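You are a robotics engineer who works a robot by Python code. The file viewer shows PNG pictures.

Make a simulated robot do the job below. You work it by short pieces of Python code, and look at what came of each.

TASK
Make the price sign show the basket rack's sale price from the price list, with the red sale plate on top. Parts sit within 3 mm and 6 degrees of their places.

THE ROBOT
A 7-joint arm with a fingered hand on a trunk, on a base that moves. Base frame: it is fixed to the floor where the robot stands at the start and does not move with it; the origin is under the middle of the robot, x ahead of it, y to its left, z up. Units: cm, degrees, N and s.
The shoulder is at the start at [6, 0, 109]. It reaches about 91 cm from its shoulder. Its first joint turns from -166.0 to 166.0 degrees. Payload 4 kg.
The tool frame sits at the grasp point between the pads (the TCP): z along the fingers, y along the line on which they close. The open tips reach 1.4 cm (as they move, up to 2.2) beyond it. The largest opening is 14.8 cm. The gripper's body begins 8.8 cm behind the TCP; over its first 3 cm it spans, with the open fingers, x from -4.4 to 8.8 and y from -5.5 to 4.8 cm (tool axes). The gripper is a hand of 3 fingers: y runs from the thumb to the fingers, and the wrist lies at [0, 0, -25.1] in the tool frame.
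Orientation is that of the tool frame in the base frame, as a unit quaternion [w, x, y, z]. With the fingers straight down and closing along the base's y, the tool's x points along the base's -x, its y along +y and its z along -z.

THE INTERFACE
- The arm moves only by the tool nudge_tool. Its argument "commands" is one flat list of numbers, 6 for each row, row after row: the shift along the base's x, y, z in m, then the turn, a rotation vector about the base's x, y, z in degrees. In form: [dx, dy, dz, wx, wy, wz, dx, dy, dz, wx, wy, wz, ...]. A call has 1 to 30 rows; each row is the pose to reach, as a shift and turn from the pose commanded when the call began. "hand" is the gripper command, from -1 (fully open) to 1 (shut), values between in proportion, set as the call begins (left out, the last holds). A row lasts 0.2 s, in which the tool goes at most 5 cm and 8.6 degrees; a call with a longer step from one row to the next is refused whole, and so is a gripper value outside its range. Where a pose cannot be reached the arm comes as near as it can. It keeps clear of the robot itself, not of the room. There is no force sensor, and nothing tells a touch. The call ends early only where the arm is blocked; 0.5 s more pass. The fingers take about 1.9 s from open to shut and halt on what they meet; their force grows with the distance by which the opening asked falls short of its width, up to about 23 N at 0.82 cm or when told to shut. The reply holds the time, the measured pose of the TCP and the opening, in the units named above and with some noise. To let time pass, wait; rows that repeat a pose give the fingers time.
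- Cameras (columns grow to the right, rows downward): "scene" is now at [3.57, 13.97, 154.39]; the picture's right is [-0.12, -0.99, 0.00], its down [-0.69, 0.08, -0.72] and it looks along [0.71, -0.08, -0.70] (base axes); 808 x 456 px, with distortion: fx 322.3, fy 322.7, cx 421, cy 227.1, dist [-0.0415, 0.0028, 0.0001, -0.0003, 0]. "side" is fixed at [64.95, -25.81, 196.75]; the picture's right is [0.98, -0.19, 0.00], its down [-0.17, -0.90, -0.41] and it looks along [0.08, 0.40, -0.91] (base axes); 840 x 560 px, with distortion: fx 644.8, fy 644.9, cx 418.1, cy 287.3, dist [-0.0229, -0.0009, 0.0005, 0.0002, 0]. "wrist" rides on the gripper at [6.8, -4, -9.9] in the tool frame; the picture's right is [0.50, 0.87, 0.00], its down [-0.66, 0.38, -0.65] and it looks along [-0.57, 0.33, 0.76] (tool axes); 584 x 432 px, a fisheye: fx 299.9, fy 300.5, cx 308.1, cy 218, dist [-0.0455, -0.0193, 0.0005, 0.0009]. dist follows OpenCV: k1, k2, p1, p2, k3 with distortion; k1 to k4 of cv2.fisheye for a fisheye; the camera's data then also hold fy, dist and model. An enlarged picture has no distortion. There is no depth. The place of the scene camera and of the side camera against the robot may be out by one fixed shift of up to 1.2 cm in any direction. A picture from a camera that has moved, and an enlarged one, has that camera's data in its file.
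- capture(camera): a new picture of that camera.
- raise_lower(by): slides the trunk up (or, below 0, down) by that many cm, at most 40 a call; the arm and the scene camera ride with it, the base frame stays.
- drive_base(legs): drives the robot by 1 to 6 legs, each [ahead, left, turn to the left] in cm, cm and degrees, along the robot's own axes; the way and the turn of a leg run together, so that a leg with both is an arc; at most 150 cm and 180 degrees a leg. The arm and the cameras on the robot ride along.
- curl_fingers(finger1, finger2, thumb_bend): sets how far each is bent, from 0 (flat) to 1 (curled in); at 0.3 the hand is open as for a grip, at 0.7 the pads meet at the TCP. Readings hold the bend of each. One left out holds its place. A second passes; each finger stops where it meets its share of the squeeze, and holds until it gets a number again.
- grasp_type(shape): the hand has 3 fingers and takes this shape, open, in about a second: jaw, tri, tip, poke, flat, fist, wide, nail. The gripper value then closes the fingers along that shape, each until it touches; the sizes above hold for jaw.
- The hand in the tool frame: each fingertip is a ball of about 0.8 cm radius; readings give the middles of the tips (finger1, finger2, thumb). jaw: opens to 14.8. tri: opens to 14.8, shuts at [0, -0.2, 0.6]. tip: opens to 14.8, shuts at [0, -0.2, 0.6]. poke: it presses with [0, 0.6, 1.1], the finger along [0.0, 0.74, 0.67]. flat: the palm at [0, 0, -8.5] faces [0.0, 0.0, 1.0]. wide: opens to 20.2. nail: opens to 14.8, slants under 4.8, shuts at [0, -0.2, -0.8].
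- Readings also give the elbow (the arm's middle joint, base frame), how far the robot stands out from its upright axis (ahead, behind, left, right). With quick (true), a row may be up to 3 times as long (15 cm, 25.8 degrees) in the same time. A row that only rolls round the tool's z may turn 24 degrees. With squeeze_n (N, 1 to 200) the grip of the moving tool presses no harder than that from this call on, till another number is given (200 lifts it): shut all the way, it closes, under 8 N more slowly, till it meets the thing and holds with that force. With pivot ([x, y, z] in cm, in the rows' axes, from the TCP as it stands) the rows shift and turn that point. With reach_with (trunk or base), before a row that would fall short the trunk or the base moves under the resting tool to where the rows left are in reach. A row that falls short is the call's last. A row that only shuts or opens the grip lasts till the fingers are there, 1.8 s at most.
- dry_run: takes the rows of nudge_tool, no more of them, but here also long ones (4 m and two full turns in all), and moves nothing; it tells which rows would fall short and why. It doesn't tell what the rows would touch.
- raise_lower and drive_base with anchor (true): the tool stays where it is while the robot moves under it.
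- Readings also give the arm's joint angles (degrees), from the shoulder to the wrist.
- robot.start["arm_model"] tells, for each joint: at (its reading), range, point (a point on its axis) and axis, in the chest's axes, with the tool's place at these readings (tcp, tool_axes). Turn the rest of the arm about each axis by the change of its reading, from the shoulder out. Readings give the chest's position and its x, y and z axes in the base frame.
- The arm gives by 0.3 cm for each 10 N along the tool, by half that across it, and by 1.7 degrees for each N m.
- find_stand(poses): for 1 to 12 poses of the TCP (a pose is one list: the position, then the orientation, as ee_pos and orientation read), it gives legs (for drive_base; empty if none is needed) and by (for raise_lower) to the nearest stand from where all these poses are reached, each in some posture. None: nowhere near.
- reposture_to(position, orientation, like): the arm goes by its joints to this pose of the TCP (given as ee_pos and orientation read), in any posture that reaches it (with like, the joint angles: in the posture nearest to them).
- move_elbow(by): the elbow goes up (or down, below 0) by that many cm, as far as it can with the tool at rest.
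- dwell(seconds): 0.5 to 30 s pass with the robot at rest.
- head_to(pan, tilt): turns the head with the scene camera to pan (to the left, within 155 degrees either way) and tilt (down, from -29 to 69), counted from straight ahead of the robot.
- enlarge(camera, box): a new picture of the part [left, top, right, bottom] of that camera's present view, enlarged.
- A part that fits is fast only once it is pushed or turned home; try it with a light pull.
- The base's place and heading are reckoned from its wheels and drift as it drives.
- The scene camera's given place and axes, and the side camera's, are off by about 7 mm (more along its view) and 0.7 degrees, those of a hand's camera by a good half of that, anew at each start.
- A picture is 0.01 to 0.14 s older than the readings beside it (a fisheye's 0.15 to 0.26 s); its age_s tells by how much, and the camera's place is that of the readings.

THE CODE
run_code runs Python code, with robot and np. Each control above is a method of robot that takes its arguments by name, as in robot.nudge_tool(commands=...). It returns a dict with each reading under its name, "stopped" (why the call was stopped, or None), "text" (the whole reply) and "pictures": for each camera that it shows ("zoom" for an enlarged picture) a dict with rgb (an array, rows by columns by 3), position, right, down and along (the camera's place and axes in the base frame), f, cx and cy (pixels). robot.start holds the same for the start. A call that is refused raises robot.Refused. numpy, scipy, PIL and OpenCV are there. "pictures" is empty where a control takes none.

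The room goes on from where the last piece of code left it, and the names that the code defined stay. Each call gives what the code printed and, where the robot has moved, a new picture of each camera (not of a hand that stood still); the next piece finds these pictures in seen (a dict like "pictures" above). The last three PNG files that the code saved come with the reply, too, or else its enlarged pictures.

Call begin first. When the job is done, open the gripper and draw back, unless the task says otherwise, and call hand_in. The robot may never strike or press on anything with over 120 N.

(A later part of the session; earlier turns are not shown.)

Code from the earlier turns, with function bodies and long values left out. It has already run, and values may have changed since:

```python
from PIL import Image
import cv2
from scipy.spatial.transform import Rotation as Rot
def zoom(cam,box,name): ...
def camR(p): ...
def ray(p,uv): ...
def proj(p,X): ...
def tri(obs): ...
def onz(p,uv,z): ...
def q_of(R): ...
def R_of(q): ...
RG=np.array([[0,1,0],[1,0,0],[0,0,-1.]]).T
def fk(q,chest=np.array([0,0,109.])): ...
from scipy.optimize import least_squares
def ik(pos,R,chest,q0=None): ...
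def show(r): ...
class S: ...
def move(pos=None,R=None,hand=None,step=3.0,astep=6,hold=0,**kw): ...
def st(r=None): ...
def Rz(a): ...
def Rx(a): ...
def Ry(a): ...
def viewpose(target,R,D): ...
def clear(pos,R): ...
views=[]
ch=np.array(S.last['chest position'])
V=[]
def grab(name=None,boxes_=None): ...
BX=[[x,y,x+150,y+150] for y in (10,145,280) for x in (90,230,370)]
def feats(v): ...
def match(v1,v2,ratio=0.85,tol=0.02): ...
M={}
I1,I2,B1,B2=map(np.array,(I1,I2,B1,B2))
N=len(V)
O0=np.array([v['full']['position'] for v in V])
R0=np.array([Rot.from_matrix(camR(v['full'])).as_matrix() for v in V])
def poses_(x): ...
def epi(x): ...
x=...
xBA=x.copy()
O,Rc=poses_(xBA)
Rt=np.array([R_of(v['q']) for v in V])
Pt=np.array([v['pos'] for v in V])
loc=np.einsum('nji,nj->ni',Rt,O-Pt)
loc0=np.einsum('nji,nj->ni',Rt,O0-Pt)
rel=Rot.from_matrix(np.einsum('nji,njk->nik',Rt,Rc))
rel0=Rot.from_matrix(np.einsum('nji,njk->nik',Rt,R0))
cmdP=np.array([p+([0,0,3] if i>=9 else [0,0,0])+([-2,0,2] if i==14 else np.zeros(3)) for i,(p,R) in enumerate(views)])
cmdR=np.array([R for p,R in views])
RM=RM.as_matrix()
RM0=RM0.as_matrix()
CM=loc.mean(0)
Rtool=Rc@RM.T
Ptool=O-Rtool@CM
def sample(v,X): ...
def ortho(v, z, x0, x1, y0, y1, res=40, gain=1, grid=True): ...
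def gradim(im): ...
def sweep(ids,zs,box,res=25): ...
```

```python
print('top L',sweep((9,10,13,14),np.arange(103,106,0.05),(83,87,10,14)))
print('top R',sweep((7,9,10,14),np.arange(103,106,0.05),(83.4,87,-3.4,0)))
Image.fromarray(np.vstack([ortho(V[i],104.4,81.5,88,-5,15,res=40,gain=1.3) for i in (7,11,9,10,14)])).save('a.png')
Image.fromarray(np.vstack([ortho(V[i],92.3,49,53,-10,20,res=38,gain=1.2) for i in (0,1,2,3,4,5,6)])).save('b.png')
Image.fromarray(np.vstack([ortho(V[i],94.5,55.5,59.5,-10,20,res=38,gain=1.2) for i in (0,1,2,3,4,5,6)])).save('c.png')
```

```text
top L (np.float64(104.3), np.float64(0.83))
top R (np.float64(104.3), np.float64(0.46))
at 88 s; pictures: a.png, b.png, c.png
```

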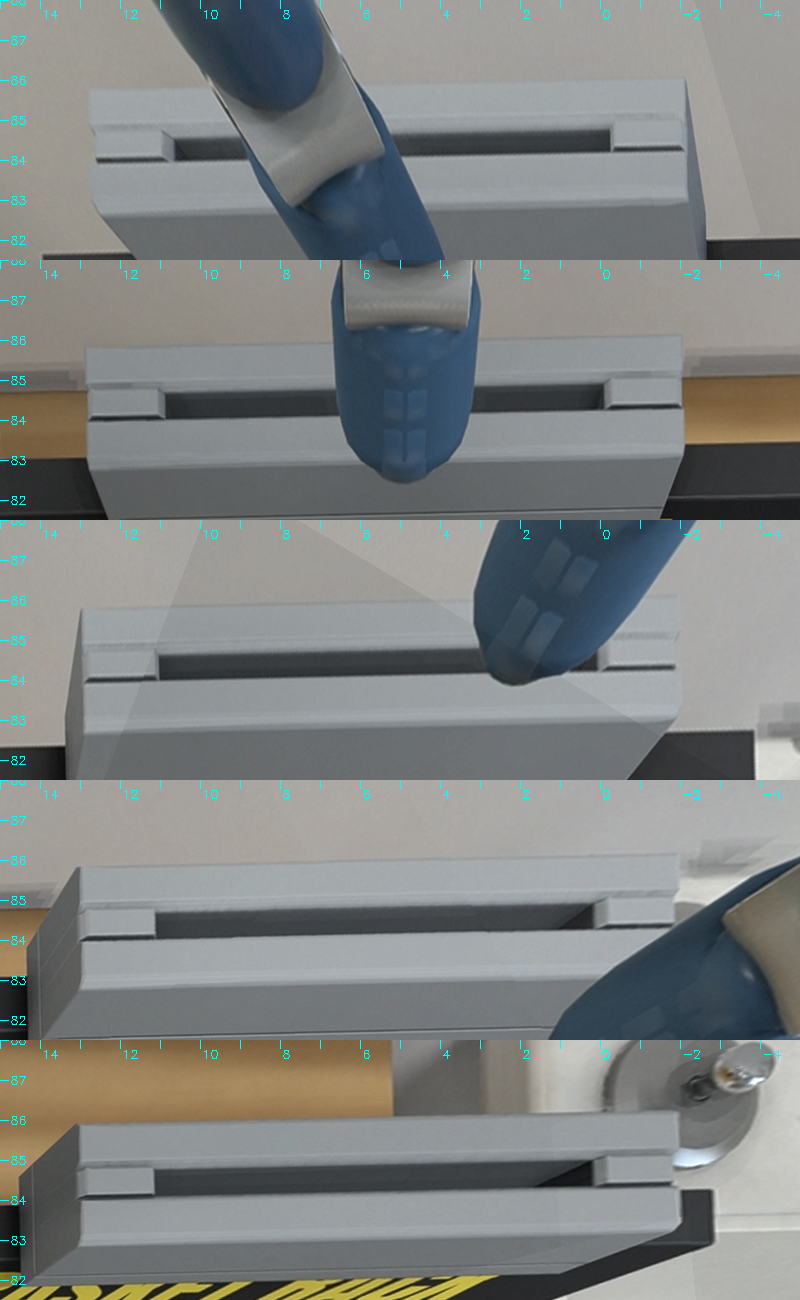

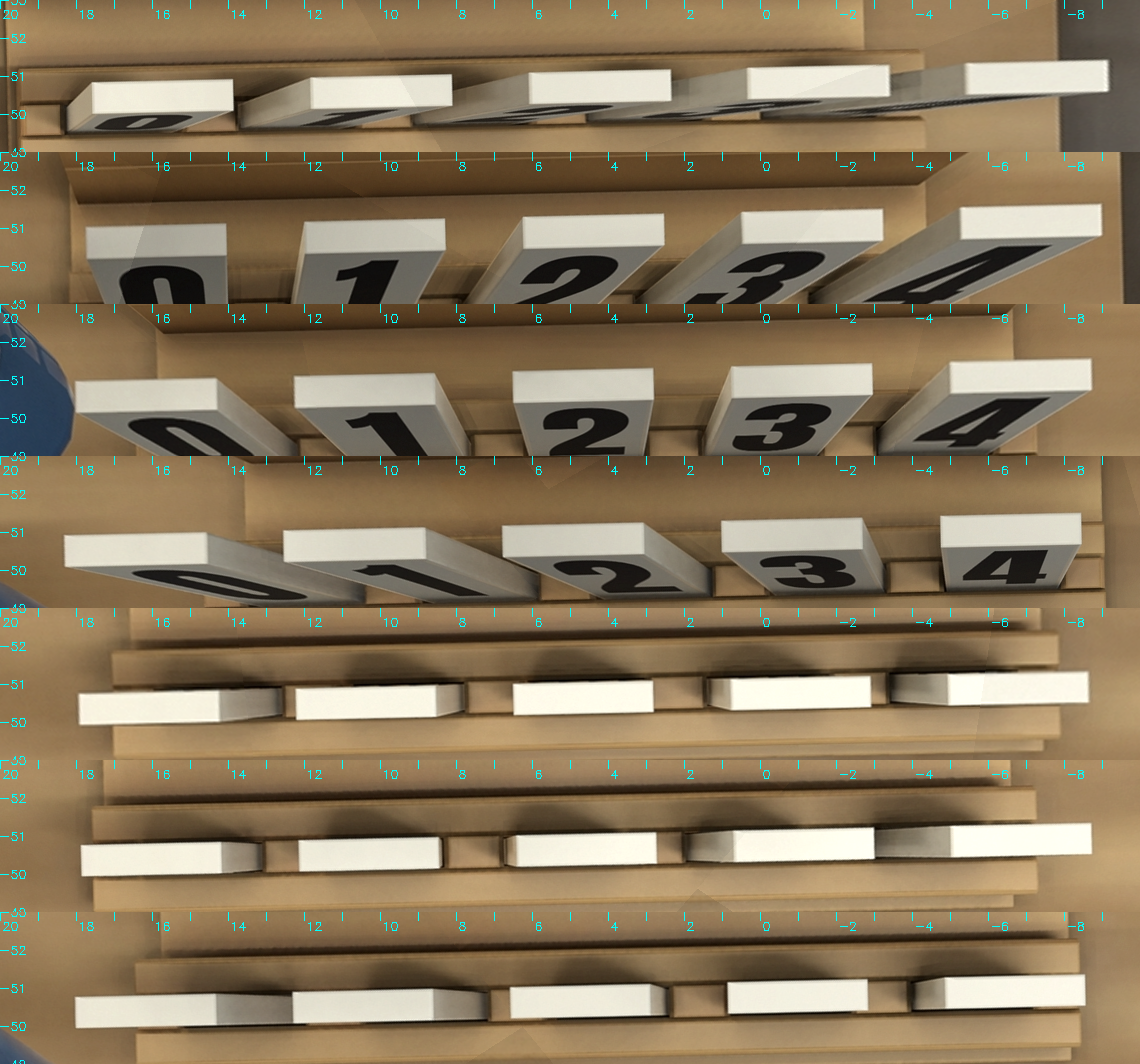

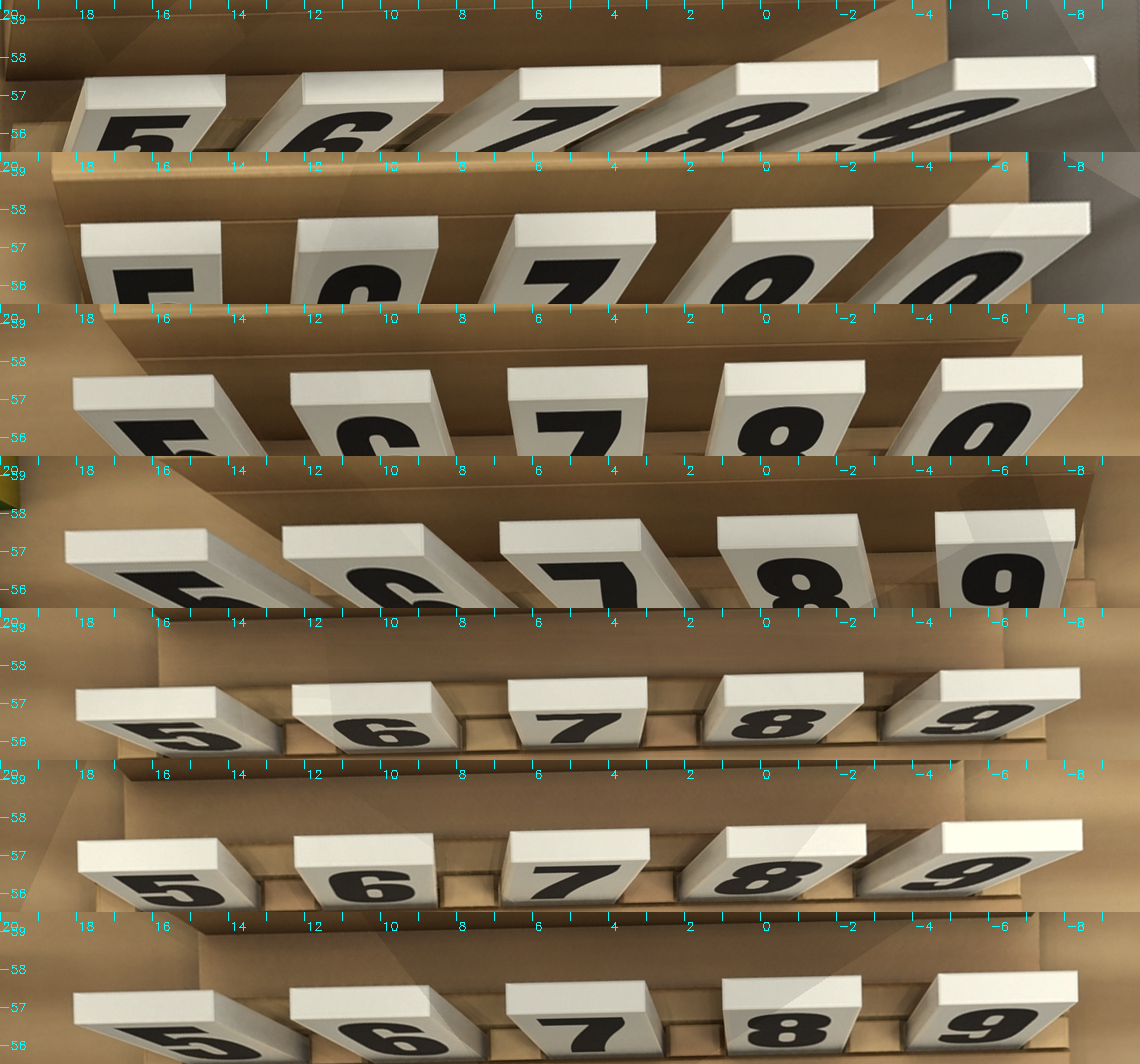

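```python
YAW=1.25
def frame(yaw): return Rz(yaw)
T0={'0':(50.35,16.05,93),'3':(50.75,-0.9,93),'7':(57.1,4.8,95),'9':(57.4,-6.4,95)}
for k,(x,y,z) in T0.items():
    print(k,sweep((0,1,2,3,4,5,6),np.arange(z-1,z+1,0.05),(x-0.7,x+0.7,y-2.2,y+2.2),res=40))
print('sale',sweep((2,3,4,5,6,8,11,12),np.arange(94.5,97,0.05),(63.2,64.6,-8,4.2),res=30))
def rect(im,c,yaw,w,t,box,res,col=(255,0,255)):
    x0,x1,y0,y1=box
    pts=np.array([[t/2,w/2],[t/2,-w/2],[-t/2,-w/2],[-t/2,w/2]])@Rz(yaw)[:2,:2].T+np.array(c[:2])
    uv=np.c_[(y1-pts[:,1])*res,(x1-pts[:,0])*res]
    cv2.polylines(im,[np.round(uv*16).astype(np.int32)],True,col,1,cv2.LINE_AA,4);return im
rows=[]
for i in (0,1,2,3,4,6):
    rows.append(np.hstack([rect(ortho(V[i],z,round(x)-1,round(x)+1.5,round(y)-2.5,round(y)+2.5,res=60),(x,y),YAW,3.6,0.8,(round(x)-1,round(x)+1.5,round(y)-2.5,round(y)+2.5),60) for k,(x,y,z) in T0.items()]))
Image.fromarray(np.vstack(rows)).save('a.png')
Image.fromarray(np.vstack([ortho(V[i],95.6,62.5,65.5,-9,5,res=70,gain=1.2) for i in (2,4,8,11,12)])).save('b.png')
```

```text
0 (np.float64(92.9), np.float64(0.68))
3 (np.float64(92.9), np.float64(0.71))
7 (np.float64(94.95), np.float64(0.66))
9 (np.float64(94.9), np.float64(0.73))
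sale (np.float64(95.7), np.float64(0.58))
at 88 s; pictures: a.png, b.png
```

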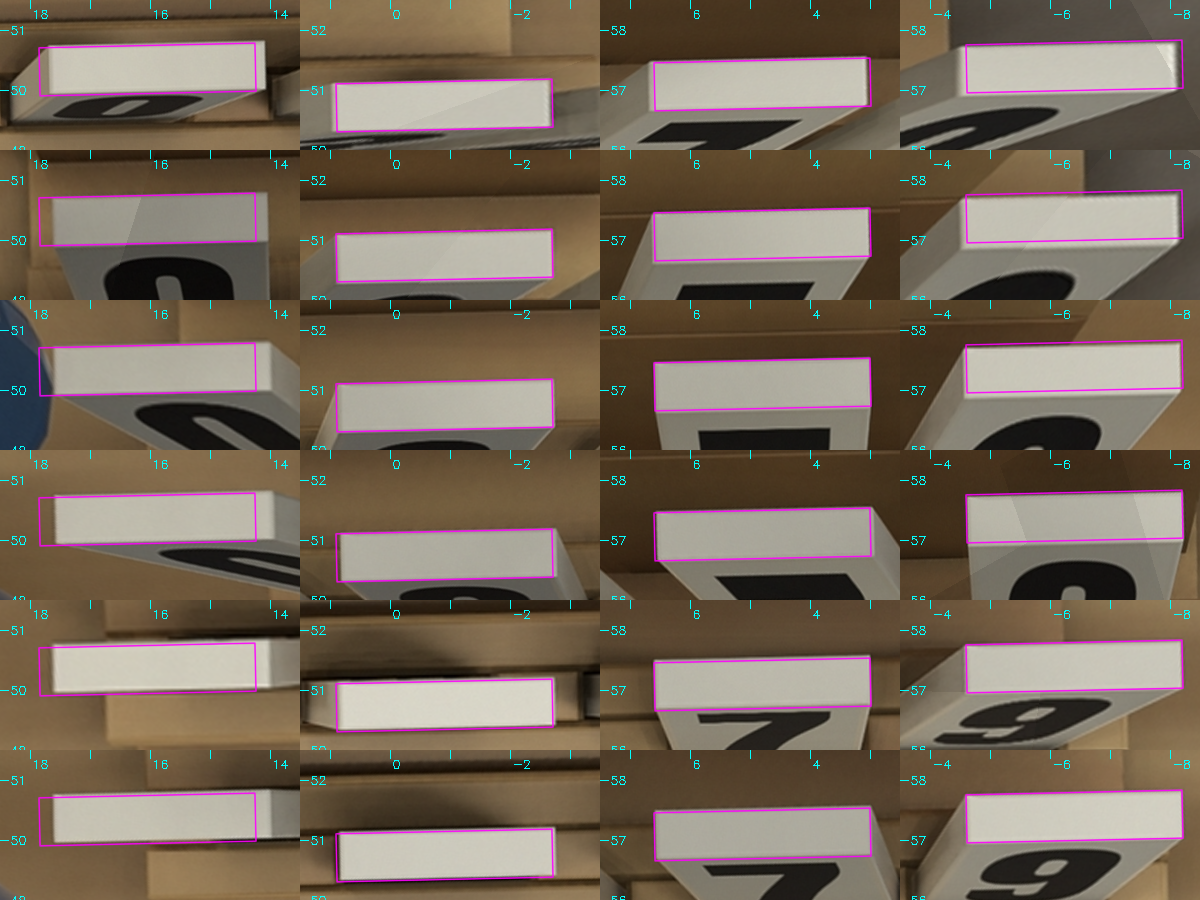

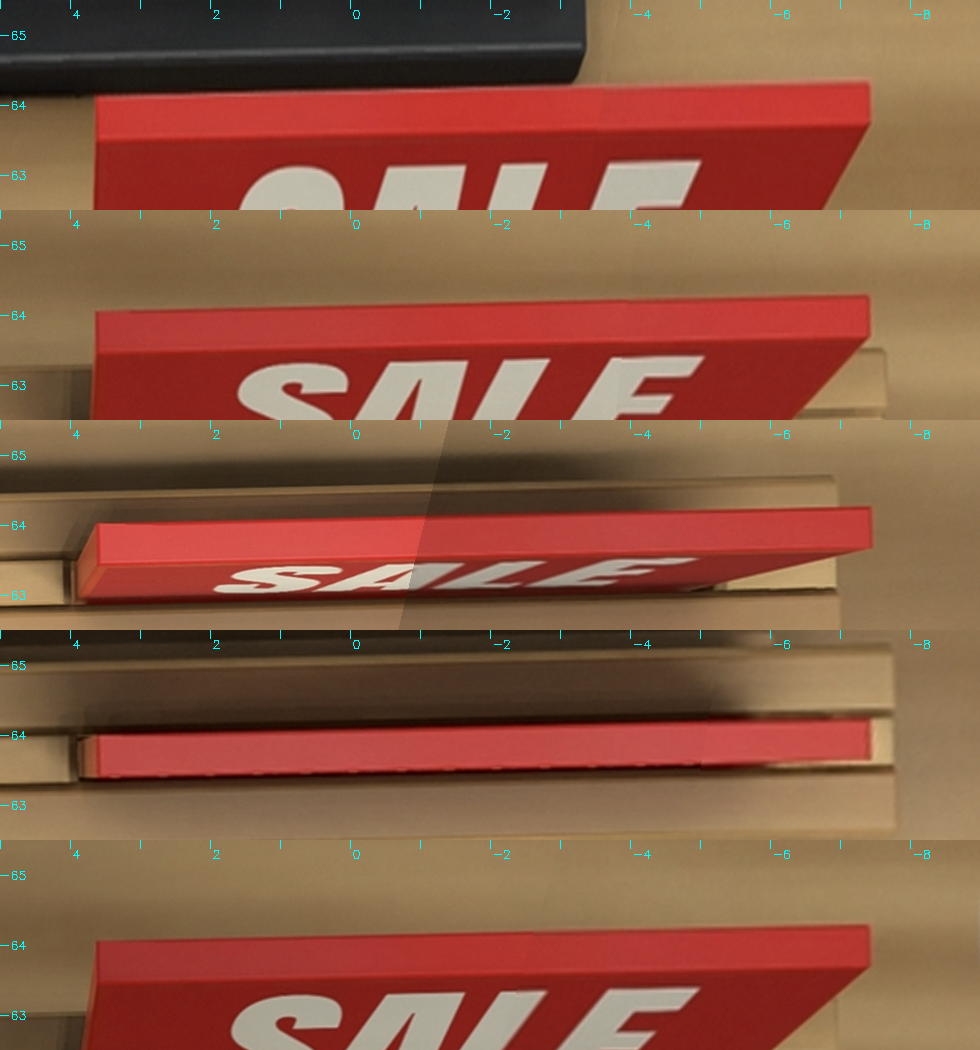

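```python
r=move([62,12,118],RG,hand=0.78);
Rs=Rx(-65)@RG
print(Rs[:,2],ik(np.array([62,-5,125]),Rs,ch,S.last['joint angles']))
r=move([62,-5,125],Rs);S.last=robot.dwell(seconds=1);st()
ps=robot.capture(camera='side')['pictures']['side']
uv=proj(ps,np.array([[62,-5,125]])+np.array([[0,0,-6]])@Rs.T)[0];print(uv)
z=zoom('side',[int(uv[0]-110),int(uv[1]-100),int(uv[0]+110),int(uv[1]+100)],'hs')
im=z['rgb'].copy();Rm=R_of(S.last['orientation']);Pm=np.array(S.last['ee_pos'])
for yy in range(-6,7,2):
    a=proj(z,Pm+np.array([[0,yy,2],[0,yy,-16]])@Rm.T).astype(int);cv2.line(im,tuple(a[0]),tuple(a[1]),(255,255,0) if yy==0 else (0,255,255),1)
for zz in range(-16,3,2):
    a=proj(z,Pm+np.array([[0,-6,zz],[0,6,zz]])@Rm.T).astype(int);cv2.line(im,tuple(a[0]),tuple(a[1]),(255,255,0) if zz==0 else (0,255,255),1)
Image.fromarray(im).save('a.png')
```

```text
[ 0.    -0.906 -0.423] (array([-27.1,  10. ,  -6.3, 103.9, -57.6,  96.9,  30.3]), np.float64(0.0))
pos [62.06, -5.0, 125.08] err [0.06 0.   0.08] rot err [ 0.29  0.3  -0.29] open 1.57 tips [[1.35, 0.76, 0.62], [-1.43, 0.78, 0.57], [0.01, -1.65, 0.63]] q [-40.5, 10.7, -21.6, 103.4, -55.6, 94.8, 28.3] chest [18.4, 2.89, 112.77]
[348.796 334.532]
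at 94 s; pictures: scene, wrist, side, hs.png, a.png
```

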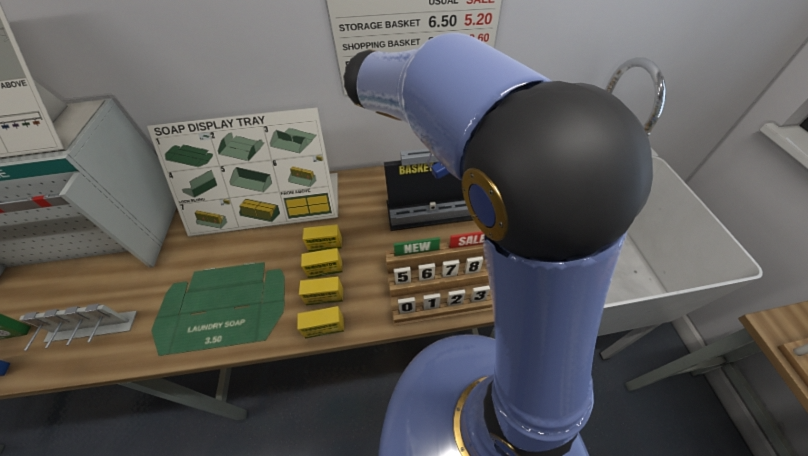

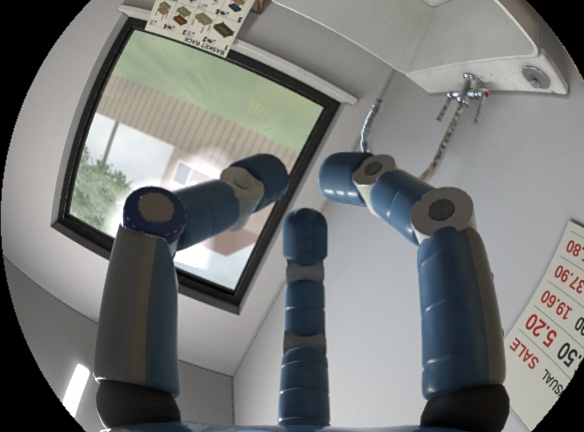

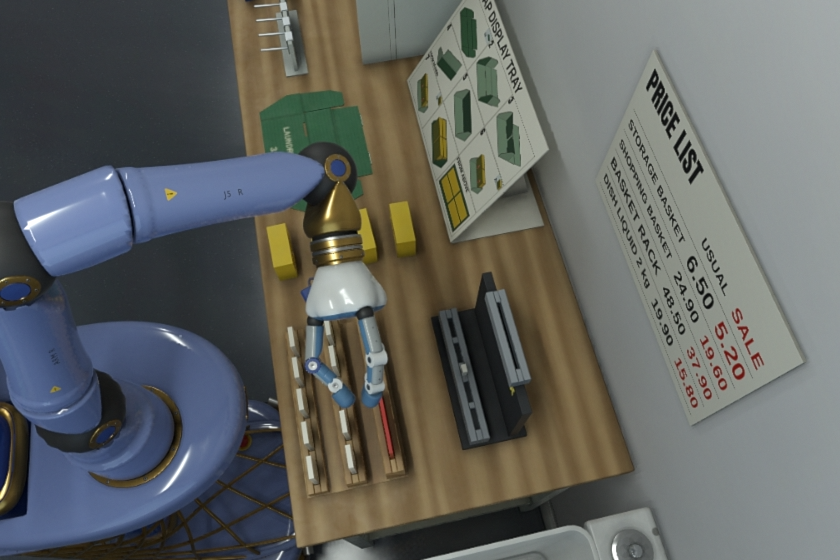

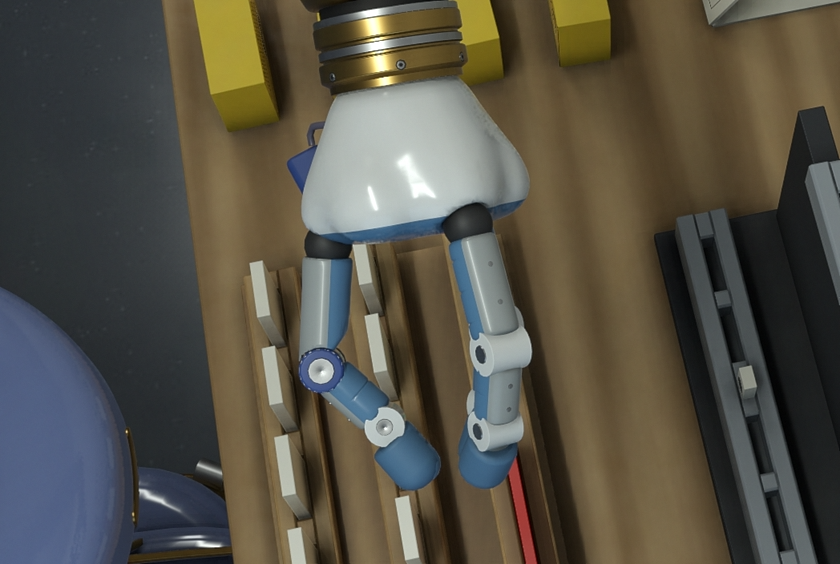

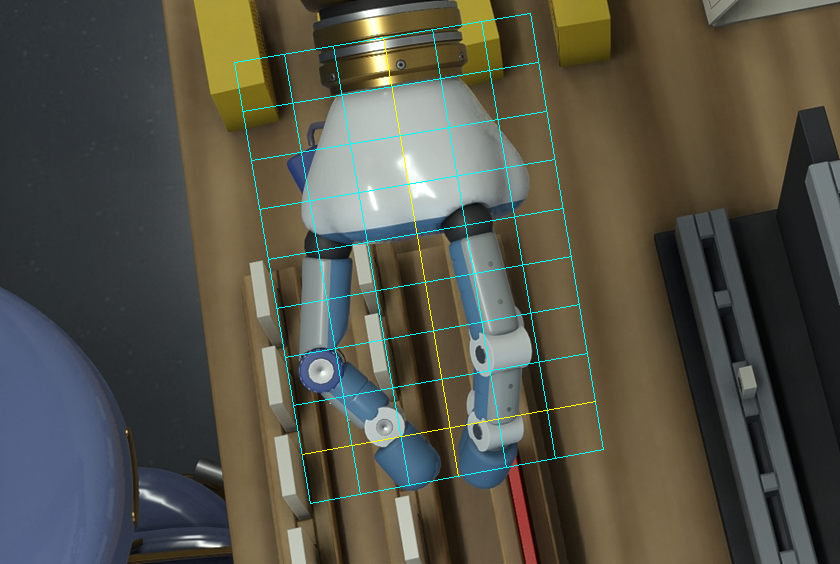

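```python
def nominal(v):
    p=v['full'];R_=Rot.from_matrix(camR(p)).as_matrix()
    v['O']=p['position']+R_@xBA[:3];v['R']=R_@Rot.from_rotvec(np.radians(xBA[3:6])).as_matrix();return v
def boxaround(p,X,half):
    uv=proj(p,X)[0];u=int(np.clip(uv[0],half,583-half));w=int(np.clip(uv[1],half,431-half));return [u-half,w-half,u+half,w+half]
def look(targets=(),half=50,base=True,name=None):
    robot.dwell(seconds=0.6);S.last=robot.dwell(seconds=0.5)
    v=grab(name,BX if base else []);nominal(v)
    p=dict(v['full']);p['position']=v['O'];p['right'],p['down'],p['along']=v['R'].T
    for X in targets: v['zs'].append(robot.enlarge(camera='wrist',box=boxaround(p,X,half))['pictures']['zoom'])
    v['cmd']=(S.pos.copy(),S.R.copy());v['tips']=S.last['fingertips']
    return v
RY=Rz(YAW)@RG
SC=np.array([78.71,5.25,88.8]);EX=Rz(YAW)[:,0];EY=Rz(YAW)[:,1]
SL=[SC+EY*o for o in (8.43,3.6,-3.6,-8.43)]
TOP=np.array([84.5,5.45,104.3])
move([68,3,116],RY,hand=0.2)
W=[]
for p,R in [([82.3,3,109.5],RY),([82.3,-6,109.5],RY),([80,10,110],Rz(-30)@RY),([78,5.4,111],Ry(8)@Rz(60)@RY),([78.5,3,100],Ry(-12)@RY)]:
    if p[2]<105: move([74,3,108],R,hand=0.7)
    print(ik(np.array(p),R,ch,S.last['joint angles']))
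    move(p,R);W.append(look(SL+[TOP+EY*5.5,TOP-EY*5.5,SC]));st()
Image.fromarray(np.vstack([ortho(v,88.8,76.5,81,-8,18,res=45,gain=1.5) for v in W])).save('a.png')
```

```text
(array([-0.1, 42.4, -0. , 55.2, -0. , 82.5, -1.1]), np.float64(0.0))
pos [82.25, 2.98, 109.42] err [-0.05 -0.02 -0.08] rot err [ 0.16  0.16 -0.12] open 5.88 tips [[3.31, 1.93, 0.52], [-3.32, 1.91, 0.6], [-0.01, -3.71, 0.58]] q [-10.1, 43.6, -20.7, 55.3, 14.4, 83.3, -8.3] chest [18.4, 2.88, 112.79]
(array([ 8.7, 44.1, -0. , 52.1, -0. , 83.8, -9.9]), np.float64(0.0))
pos [82.18, -6.07, 109.63] err [-0.12 -0.07  0.13] rot err [0.16 0.16 0.05] open 5.88 tips [[3.31, 1.93, 0.52], [-3.32, 1.91, 0.6], [-0.01, -3.71, 0.58]] q [-0.6, 45.2, -20.5, 52.0, 14.6, 85.0, -16.9] chest [18.4, 2.88, 112.79]
(array([-7.3, 38. , -0. , 62. , -0. , 80.1, 36.1]), np.float64(0.0))
pos [79.98, 9.8, 109.96] err [-0.02 -0.2  -0.04] rot err [ 0.14  0.22 -0.01] open 5.88 tips [[3.31, 1.93, 0.52], [-3.32, 1.91, 0.6], [-0.01, -3.71, 0.58]] q [-21.5, 40.3, -26.9, 61.9, 17.3, 81.6, 26.3] chest [18.4, 2.89, 112.78]
(array([ -2.5,  40.4,   0.2,  56.4,   0.3,  91.2, -58.7]), np.float64(0.0))
pos [78.09, 5.32, 111.04] err [ 0.09 -0.08  0.04] rot err [0.22 0.24 0.05] open 5.88 tips [[3.31, 1.93, 0.52], [-3.32, 1.91, 0.6], [-0.01, -3.71, 0.58]] q [-6.5, 41.2, -7.8, 55.1, 5.3, 92.0, -61.4] chest [18.4, 2.88, 112.78]
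(array([-0.2, 30.5, -0. , 94.2, -0. , 43.3, -1.1]), np.float64(0.0))
pos [78.59, 2.93, 99.9] err [ 0.09 -0.07 -0.1 ] rot err [ 0.12 -0.02  0.07] open 2.08 tips [[1.56, 0.98, 0.6], [-1.62, 0.89, 0.65], [0.01, -1.88, 0.59]] q [-14.1, 32.1, -19.1, 93.6, 14.8, 44.5, -12.3] chest [18.4, 2.88, 112.75]
at 114 s; pictures: scene, wrist, side, a.png
```

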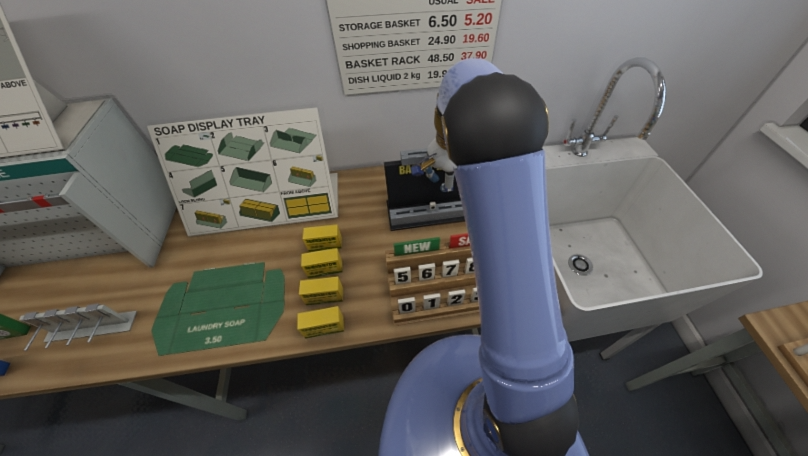

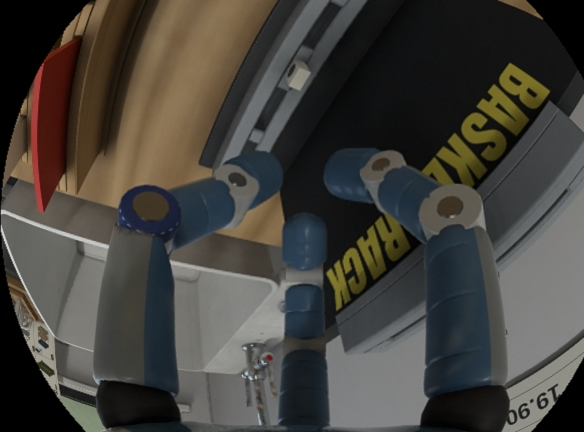

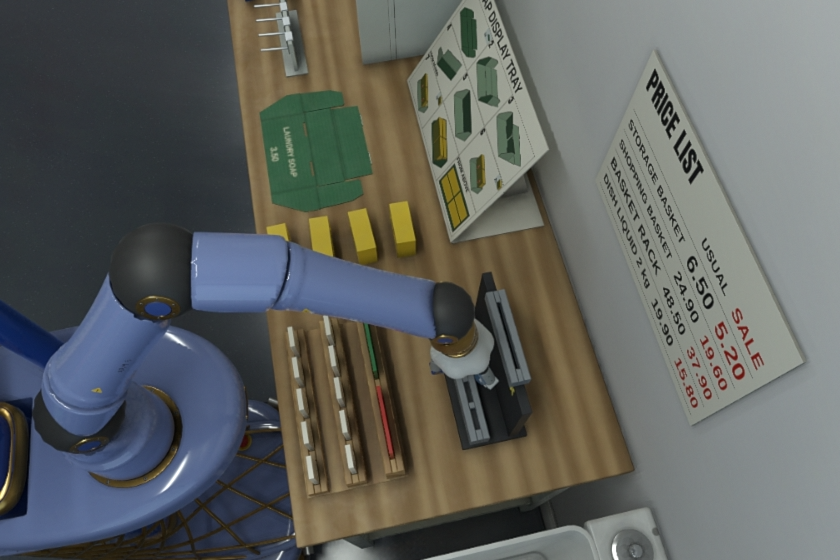

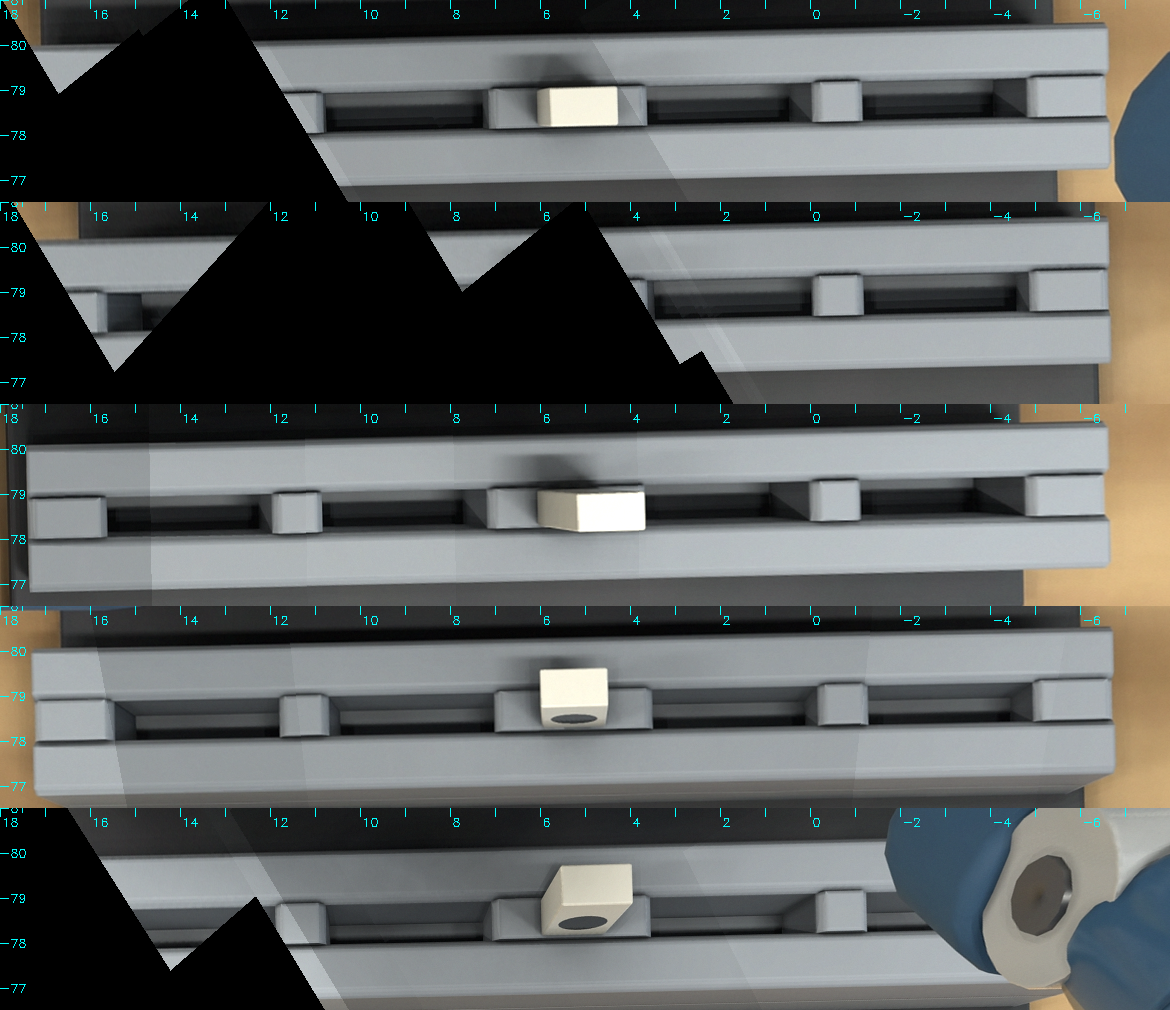

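```python
def g(im,k=1.8): return (im.astype(float)*k).clip(0,255).astype(np.uint8)
Image.fromarray(np.vstack([np.hstack([g(W[3]['zs'][10]['rgb']),g(W[4]['zs'][11]['rgb'])]),np.hstack([g(W[2]['zs'][10]['rgb']),g(W[0]['zs'][13]['rgb'],1.3)])])).save('a.png')
def front(v,x,y0,y1,z0,z1,res=40,gain=1.2,yref=5):
    ys=y1-np.arange(int((y1-y0)*res))/res;zs=z1-np.arange(int((z1-z0)*res))/res
    Y,Z=np.meshgrid(ys,zs);im=np.ascontiguousarray(g(sample(v,np.dstack([x-(Y-yref)*np.tan(np.radians(YAW)),Y,Z])),gain))
    for yy in range(int(np.ceil(y0)),int(y1)+1):
        u=int(round((y1-yy)*res));cv2.line(im,(u,0),(u,8),(0,255,255),1);cv2.putText(im,str(yy),(u+2,18),0,0.4,(0,255,255),1)
    for xx in range(int(np.ceil(z0)),int(z1)+1):
        u=int(round((z1-xx)*res));cv2.line(im,(0,u),(8,u),(0,255,255),1);cv2.putText(im,str(xx),(10,u+4),0,0.4,(0,255,255),1)
    return im
Image.fromarray(np.vstack([np.hstack([front(V[1],50.22,-4,8,86,94),front(V[2],56.7,-4,8,88,96)]),np.hstack([front(V[2],63.42,-8,4,90,98),front(V[12],78.3,0,12,85,93,gain=2)])])).save('b.png')
```

```text
at 114 s; pictures: a.png, b.png
```

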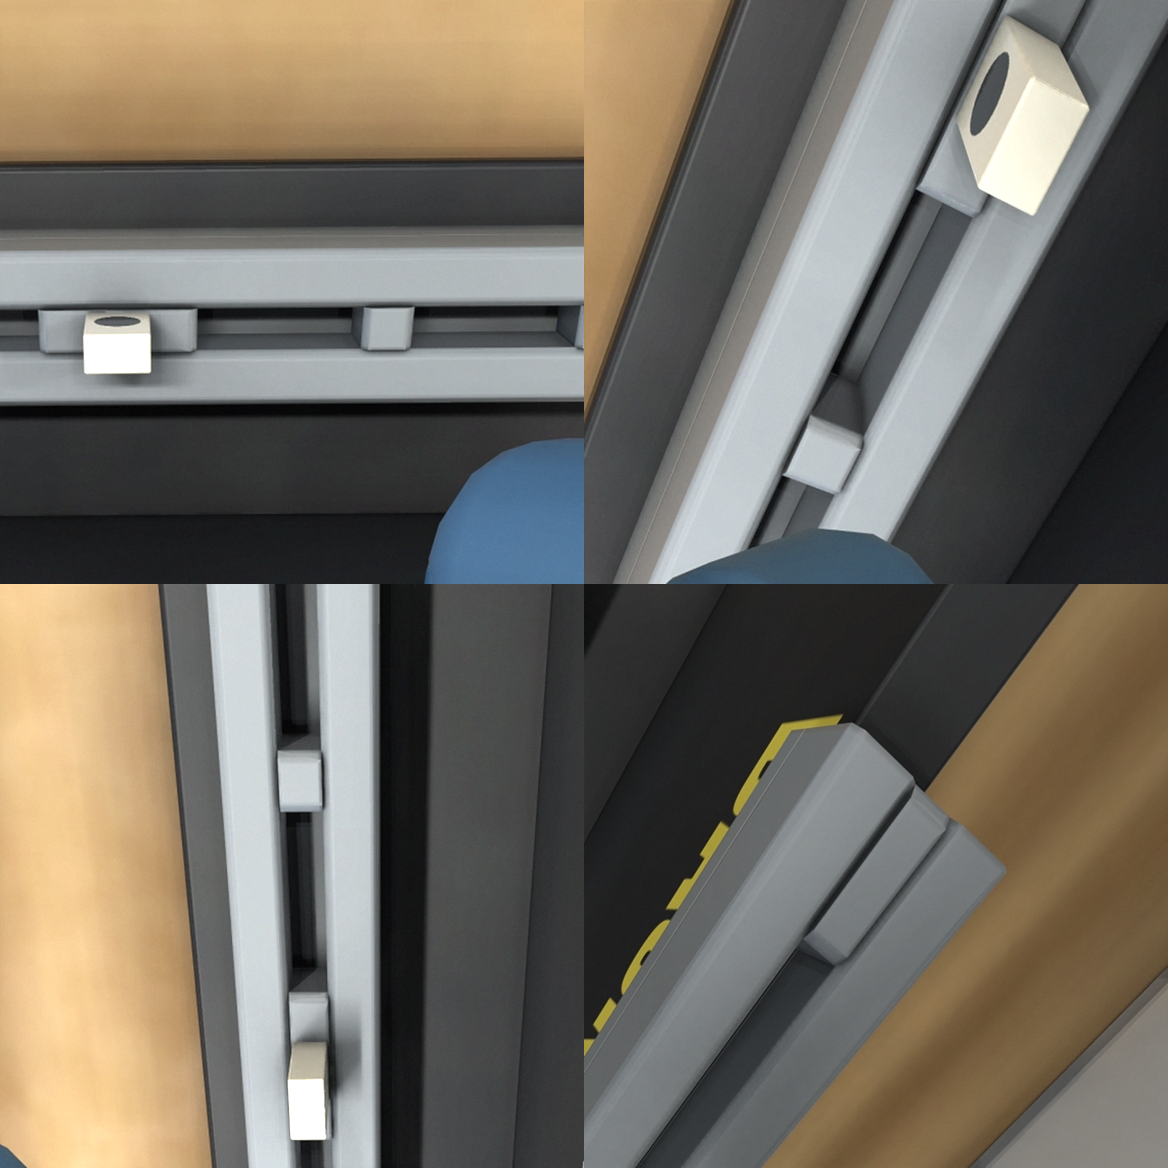

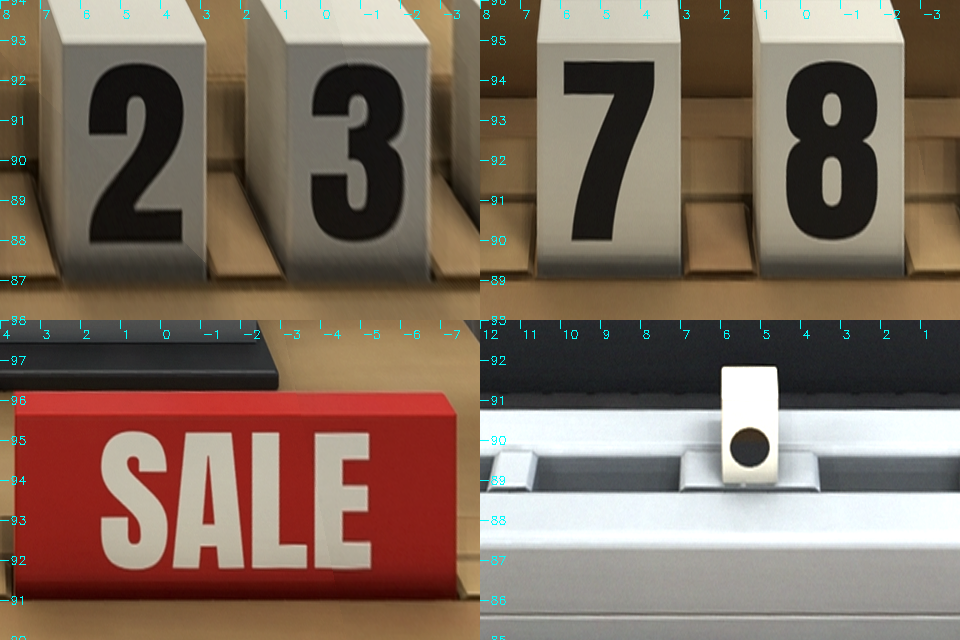

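```python
def feats2(v,n=9):
    u=dict(v);u['zs']=v['zs'][:n];v['B'],v['D']=feats(u)
for v in W: feats2(v)
ALL=V+W
for b in range(15,20):
    for a in range(b): M[a,b]=match(ALL[a],ALL[b])
    print(b,[len(M[a,b]) for a in range(b)])
I1=[];I2=[];B1=[];B2=[]
for (a,b),m in M.items():
    for i,j in m: I1.append(a);I2.append(b);B1.append(ALL[a]['B'][i]);B2.append(ALL[b]['B'][j])
I1,I2,B1,B2=map(np.array,(I1,I2,B1,B2))
N=len(ALL)
O0=np.array([v['full']['position'] for v in ALL]);R0=np.array([Rot.from_matrix(camR(v['full'])).as_matrix() for v in ALL])
x=np.r_[xBA,np.zeros(30)]
for sig,sp,sr in [(0.003,0.06,0.06),(0.001,0.06,0.06),(0.0006,0.06,0.06)]:
  for it in range(3):
    r0=epi(x);w=1/(1+(r0/sig)**2)/sig*0.5
    def f(x):
        e=x[6:].reshape(N,6);return np.r_[epi(x)*w,(e[:,:3]/sp).ravel(),(e[:,3:]/sr).ravel(),x[:6]/1.0]
    x=least_squares(f,x,max_nfev=4).x
  print(sig,x[:6],np.median(np.abs(epi(x))))
print(x[6:].reshape(N,6)[15:]);xBA=x.copy()
O,Rc=poses_(xBA)
for v,o,R in zip(ALL,O,Rc): v['O']=o;v['R']=R
def slotview(v,z=88.8,res=60,gain=1.5,ks=range(4)):
    out=[]
    for k in ks:
        c=SL[k];box=(c[0]-1.2,c[0]+1.2,c[1]-2.4,c[1]+2.4)
        im=ortho(v,z,*box,res=res,gain=gain,grid=False)[:int(2.4*res)-1,:int(4.8*res)-1].copy();out.append(rect(im,c,YAW,3.72,0.92,box,res))
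    return np.hstack(out)
Image.fromarray(np.vstack([slotview(ALL[i]) for i in (11,14,15,16,17,18,19)])).save('a.png')
```

```text
15 [13, 18, 19, 15, 9, 21, 20, 12, 21, 30, 47, 13, 21, 37, 34]
16 [9, 7, 11, 6, 6, 10, 6, 9, 14, 30, 24, 27, 9, 20, 34, 47]
17 [15, 12, 27, 20, 22, 28, 10, 16, 18, 52, 62, 36, 24, 64, 42, 48, 44]
18 [12, 12, 18, 34, 27, 31, 30, 42, 50, 37, 25, 114, 28, 26, 25, 15, 8, 17]
19 [40, 55, 20, 30, 28, 60, 37, 29, 85, 64, 38, 46, 55, 23, 33, 41, 20, 29, 46]
0.003 [ 0.213 -0.166  0.72  -0.365 -0.19   0.21 ] 0.0005982836800264981
0.001 [ 0.218 -0.168  0.729 -0.362 -0.198  0.213] 0.0005477000027770973
0.0006 [ 0.223 -0.164  0.731 -0.36  -0.207  0.221] 0.0005488831424465716
[[ 0.038 -0.018  0.028 -0.055 -0.045  0.006]
 [-0.079 -0.005 -0.012 -0.019  0.034 -0.001]
 [-0.013 -0.044  0.049 -0.035  0.014 -0.004]
 [-0.011  0.019  0.042  0.014 -0.002  0.025]
 [ 0.096  0.003 -0.041  0.008  0.007 -0.01 ]]
at 114 s; pictures: a.png
```

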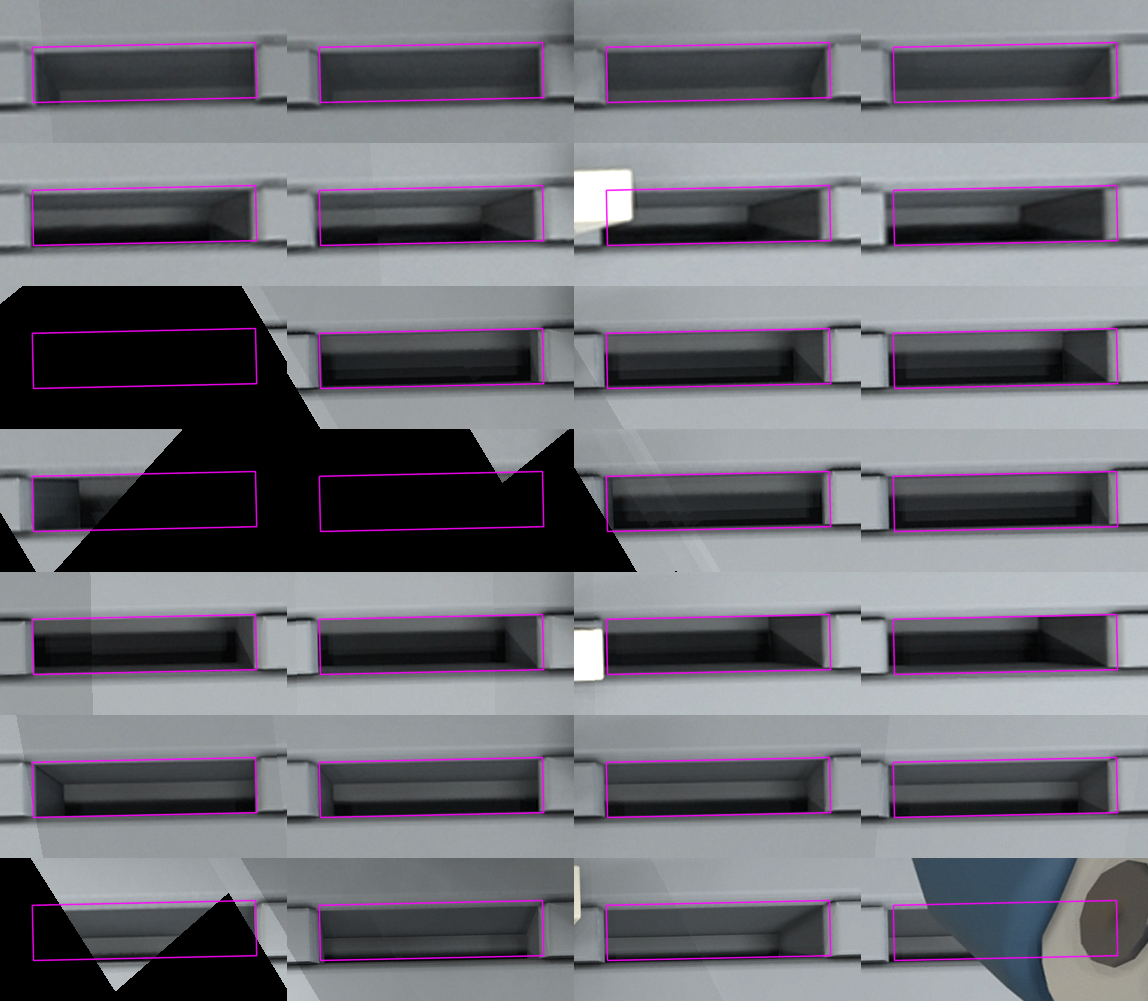

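```python
Rt=np.array([R_of(v['q']) for v in ALL]);Pt=np.array([v['pos'] for v in ALL])
CM=np.einsum('nji,nj->ni',Rt,O-Pt).mean(0);RM=Rot.from_matrix(np.einsum('nji,njk->nik',Rt,Rc)).mean().as_matrix();print(CM)
SC=np.array([78.70,5.28,88.8]);SL=[SC+EY*o for o in (8.43,3.6,-3.6,-8.43)]
TILE={'0':np.array([50.38,15.82,92.95]),'3':np.array([50.75,-0.92,92.95]),'7':np.array([57.10,4.79,94.95]),'9':np.array([57.36,-6.39,94.93])}
def RT(th): return Rz(YAW)@Ry(-th)@RG
def fuse(v):
    # average the camera's own reading with the TCP reading
    Rr=R_of(v['q']);o2=v['pos']+Rr@CM;v['O']=0.6*v['O']+0.4*o2
    v['R']=Rot.from_matrix([v['R'],Rr@RM]).mean([0.7,0.3]).as_matrix();return v
def tool(v):
    R=v['R']@RM.T;return v['O']-R@CM,R
def virt(v,target,half_deg=18,size=700,up=(0,0,1),gain=1.3):
    # upright pinhole picture from the camera centre toward target
    a=np.array(target)-v['O'];a/=np.linalg.norm(a);r=np.cross(a,up);r/=np.linalg.norm(r);d=np.cross(a,r)
    f=size/2/np.tan(np.radians(half_deg));u,w=np.meshgrid(np.arange(size)-size/2,np.arange(size)-size/2)
    X=v['O']+10*(a+u[...,None]/f*r+w[...,None]/f*d)
    return dict(rgb=np.ascontiguousarray(g(sample(v,X),gain)),position=v['O'],right=r,down=d,along=a,f=f,cx=size/2,cy=size/2)
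def boxedges(w,t,h):
    # origin at the top face's centre; x thickness, y width, z up
    c=np.array([[sx*t/2,sy*w/2,-sz*h] for sz in (0,1) for sx,sy in ((-1,1),(-1,-1),(1,-1),(1,1))])
    return [(c[i],c[j]) for i,j in [(0,1),(1,2),(2,3),(3,0),(4,5),(5,6),(6,7),(7,4),(0,4),(1,5),(2,6),(3,7)]]
def draw(p,edges,P0,R,col=(255,0,255)):
    for a,b in edges:
        uv=proj(p,np.array([P0+R@a,P0+R@b]));cv2.line(p['rgb'],tuple(np.round(uv[0]*16).astype(int)),tuple(np.round(uv[1]*16).astype(int)),col,1,cv2.LINE_AA,4)
def save(name,*ims): Image.fromarray(np.hstack(ims)).save(name)
TH=10
def grasp_tcp(top,th,depth=1.1,yoff=-0.43): return top-[0,0,depth]-RT(th)@np.array([0,yoff,0.6])
move([72,5,108],RT(TH),hand=0.5)
gp=grasp_tcp(TILE['0'],TH);print(gp,ik(gp,RT(TH),ch))
move(gp+[0,0,10]);move(gp+[0,0,3],step=2)
v=fuse(look([TILE['0']],half=70));st();print(tool(v)[0]-S.pos)
p=virt(v,TILE['0']-[0,0,1]);draw(p,boxedges(3.6,0.8,5.6),TILE['0'],Rz(YAW));save('a.png',p['rgb'])
```

```text
[ 6.691 -3.574 -9.242]
[50.699 15.827 92.516] (array([-38.4,   9.6,  -8.4, 146.9, -13.2,  15.2,  41.5]), np.float64(0.0))
pos [50.71, 15.71, 95.47] err [ 0.01 -0.12 -0.05] rot err [0.28 0.03 0.16] open 3.6 tips [[2.21, 1.32, 0.6], [-2.31, 1.25, 0.6], [0.04, -2.74, 0.63]] q [-37.0, 3.5, -7.1, 145.5, -10.9, 22.5, 38.2] chest [18.39, 2.89, 112.75]
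[ 0.092 -0.074  0.048]
at 120 s; pictures: scene, wrist, side, a.png
```

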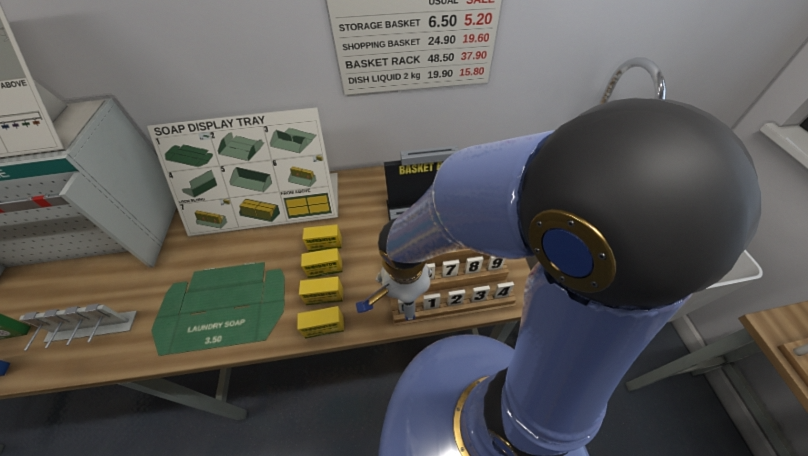

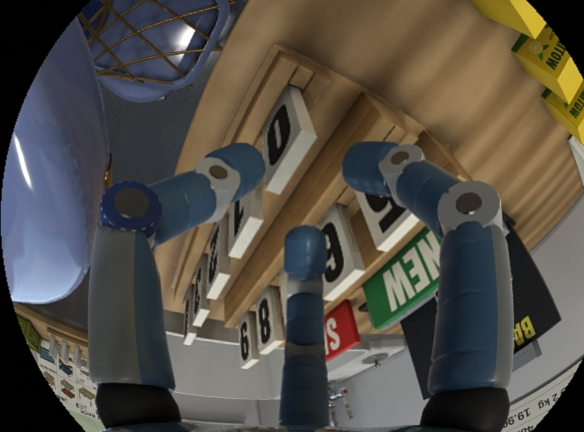

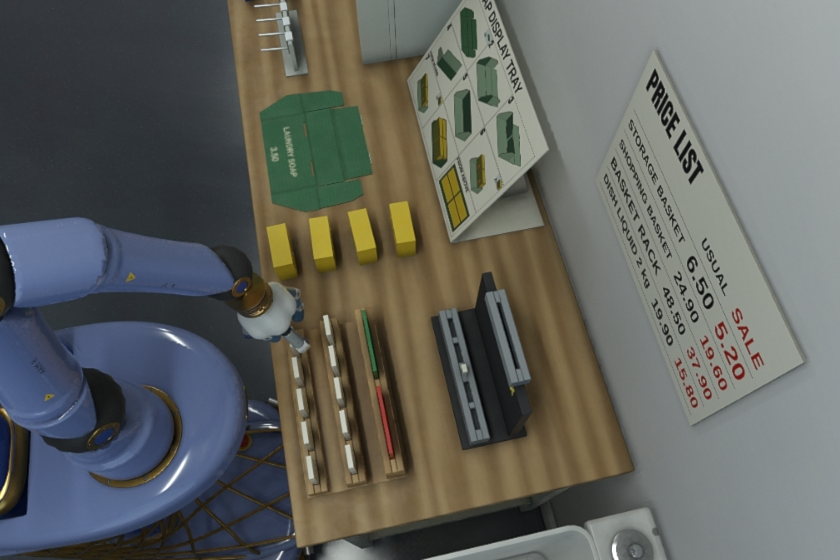

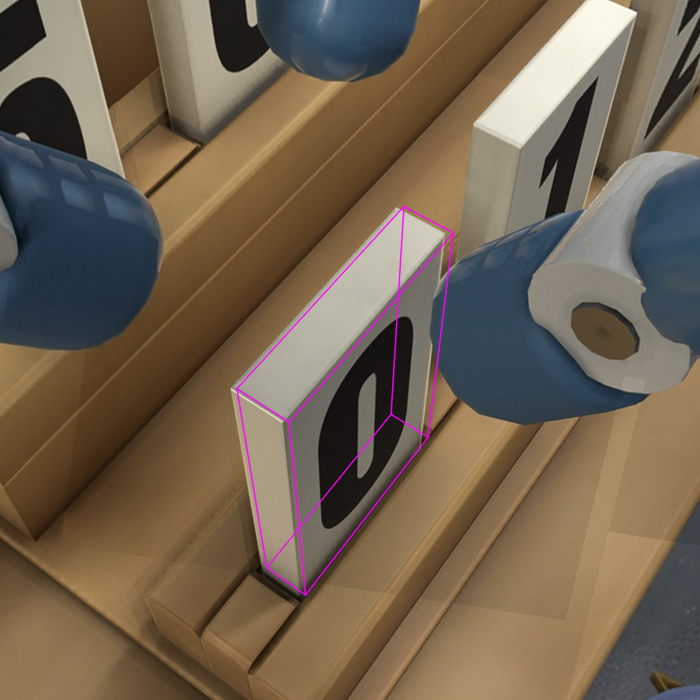

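```python
move(gp+[0,0,8])
r=robot.raise_lower(by=-8,anchor=True);S.last=r;print(r['stopped']);st()
ch=np.array(r['chest position'])
print(ik(grasp_tcp(TILE['3'],TH),RT(TH),ch))
move(gp+[0,0,3],step=2)
v=fuse(look([TILE['0']],half=70));st();e=tool(v)[0]-S.pos;print(e)
p=virt(v,TILE['0']-[0,0,1]);draw(p,boxedges(3.6,0.8,5.6),TILE['0'],Rz(YAW));save('a.png',p['rgb'])
```

```text
None
pos [50.78, 15.91, 100.43] err [ 0.08  0.08 -0.09] rot err [0.28 0.03 0.16] open 3.6 tips [[2.21, 1.32, 0.6], [-2.31, 1.25, 0.6], [0.04, -2.74, 0.63]] q [-41.6, -13.6, -9.7, 133.9, -9.2, 51.1, 35.7] chest [18.29, 2.94, 104.86]
(array([  8.9,  -9. ,  -1. , 146.8,   3.3,  32.4, -13.7]), np.float64(0.0))
pos [50.52, 15.69, 95.29] err [-0.18 -0.14 -0.23] rot err [0.28 0.03 0.16] open 3.6 tips [[2.21, 1.32, 0.6], [-2.31, 1.25, 0.6], [0.04, -2.74, 0.63]] q [-40.8, -8.4, -9.8, 139.7, -9.6, 40.2, 36.3] chest [18.29, 2.94, 104.86]
[-0.149 -0.059 -0.208]
at 125 s; pictures: scene, wrist, side, a.png
```

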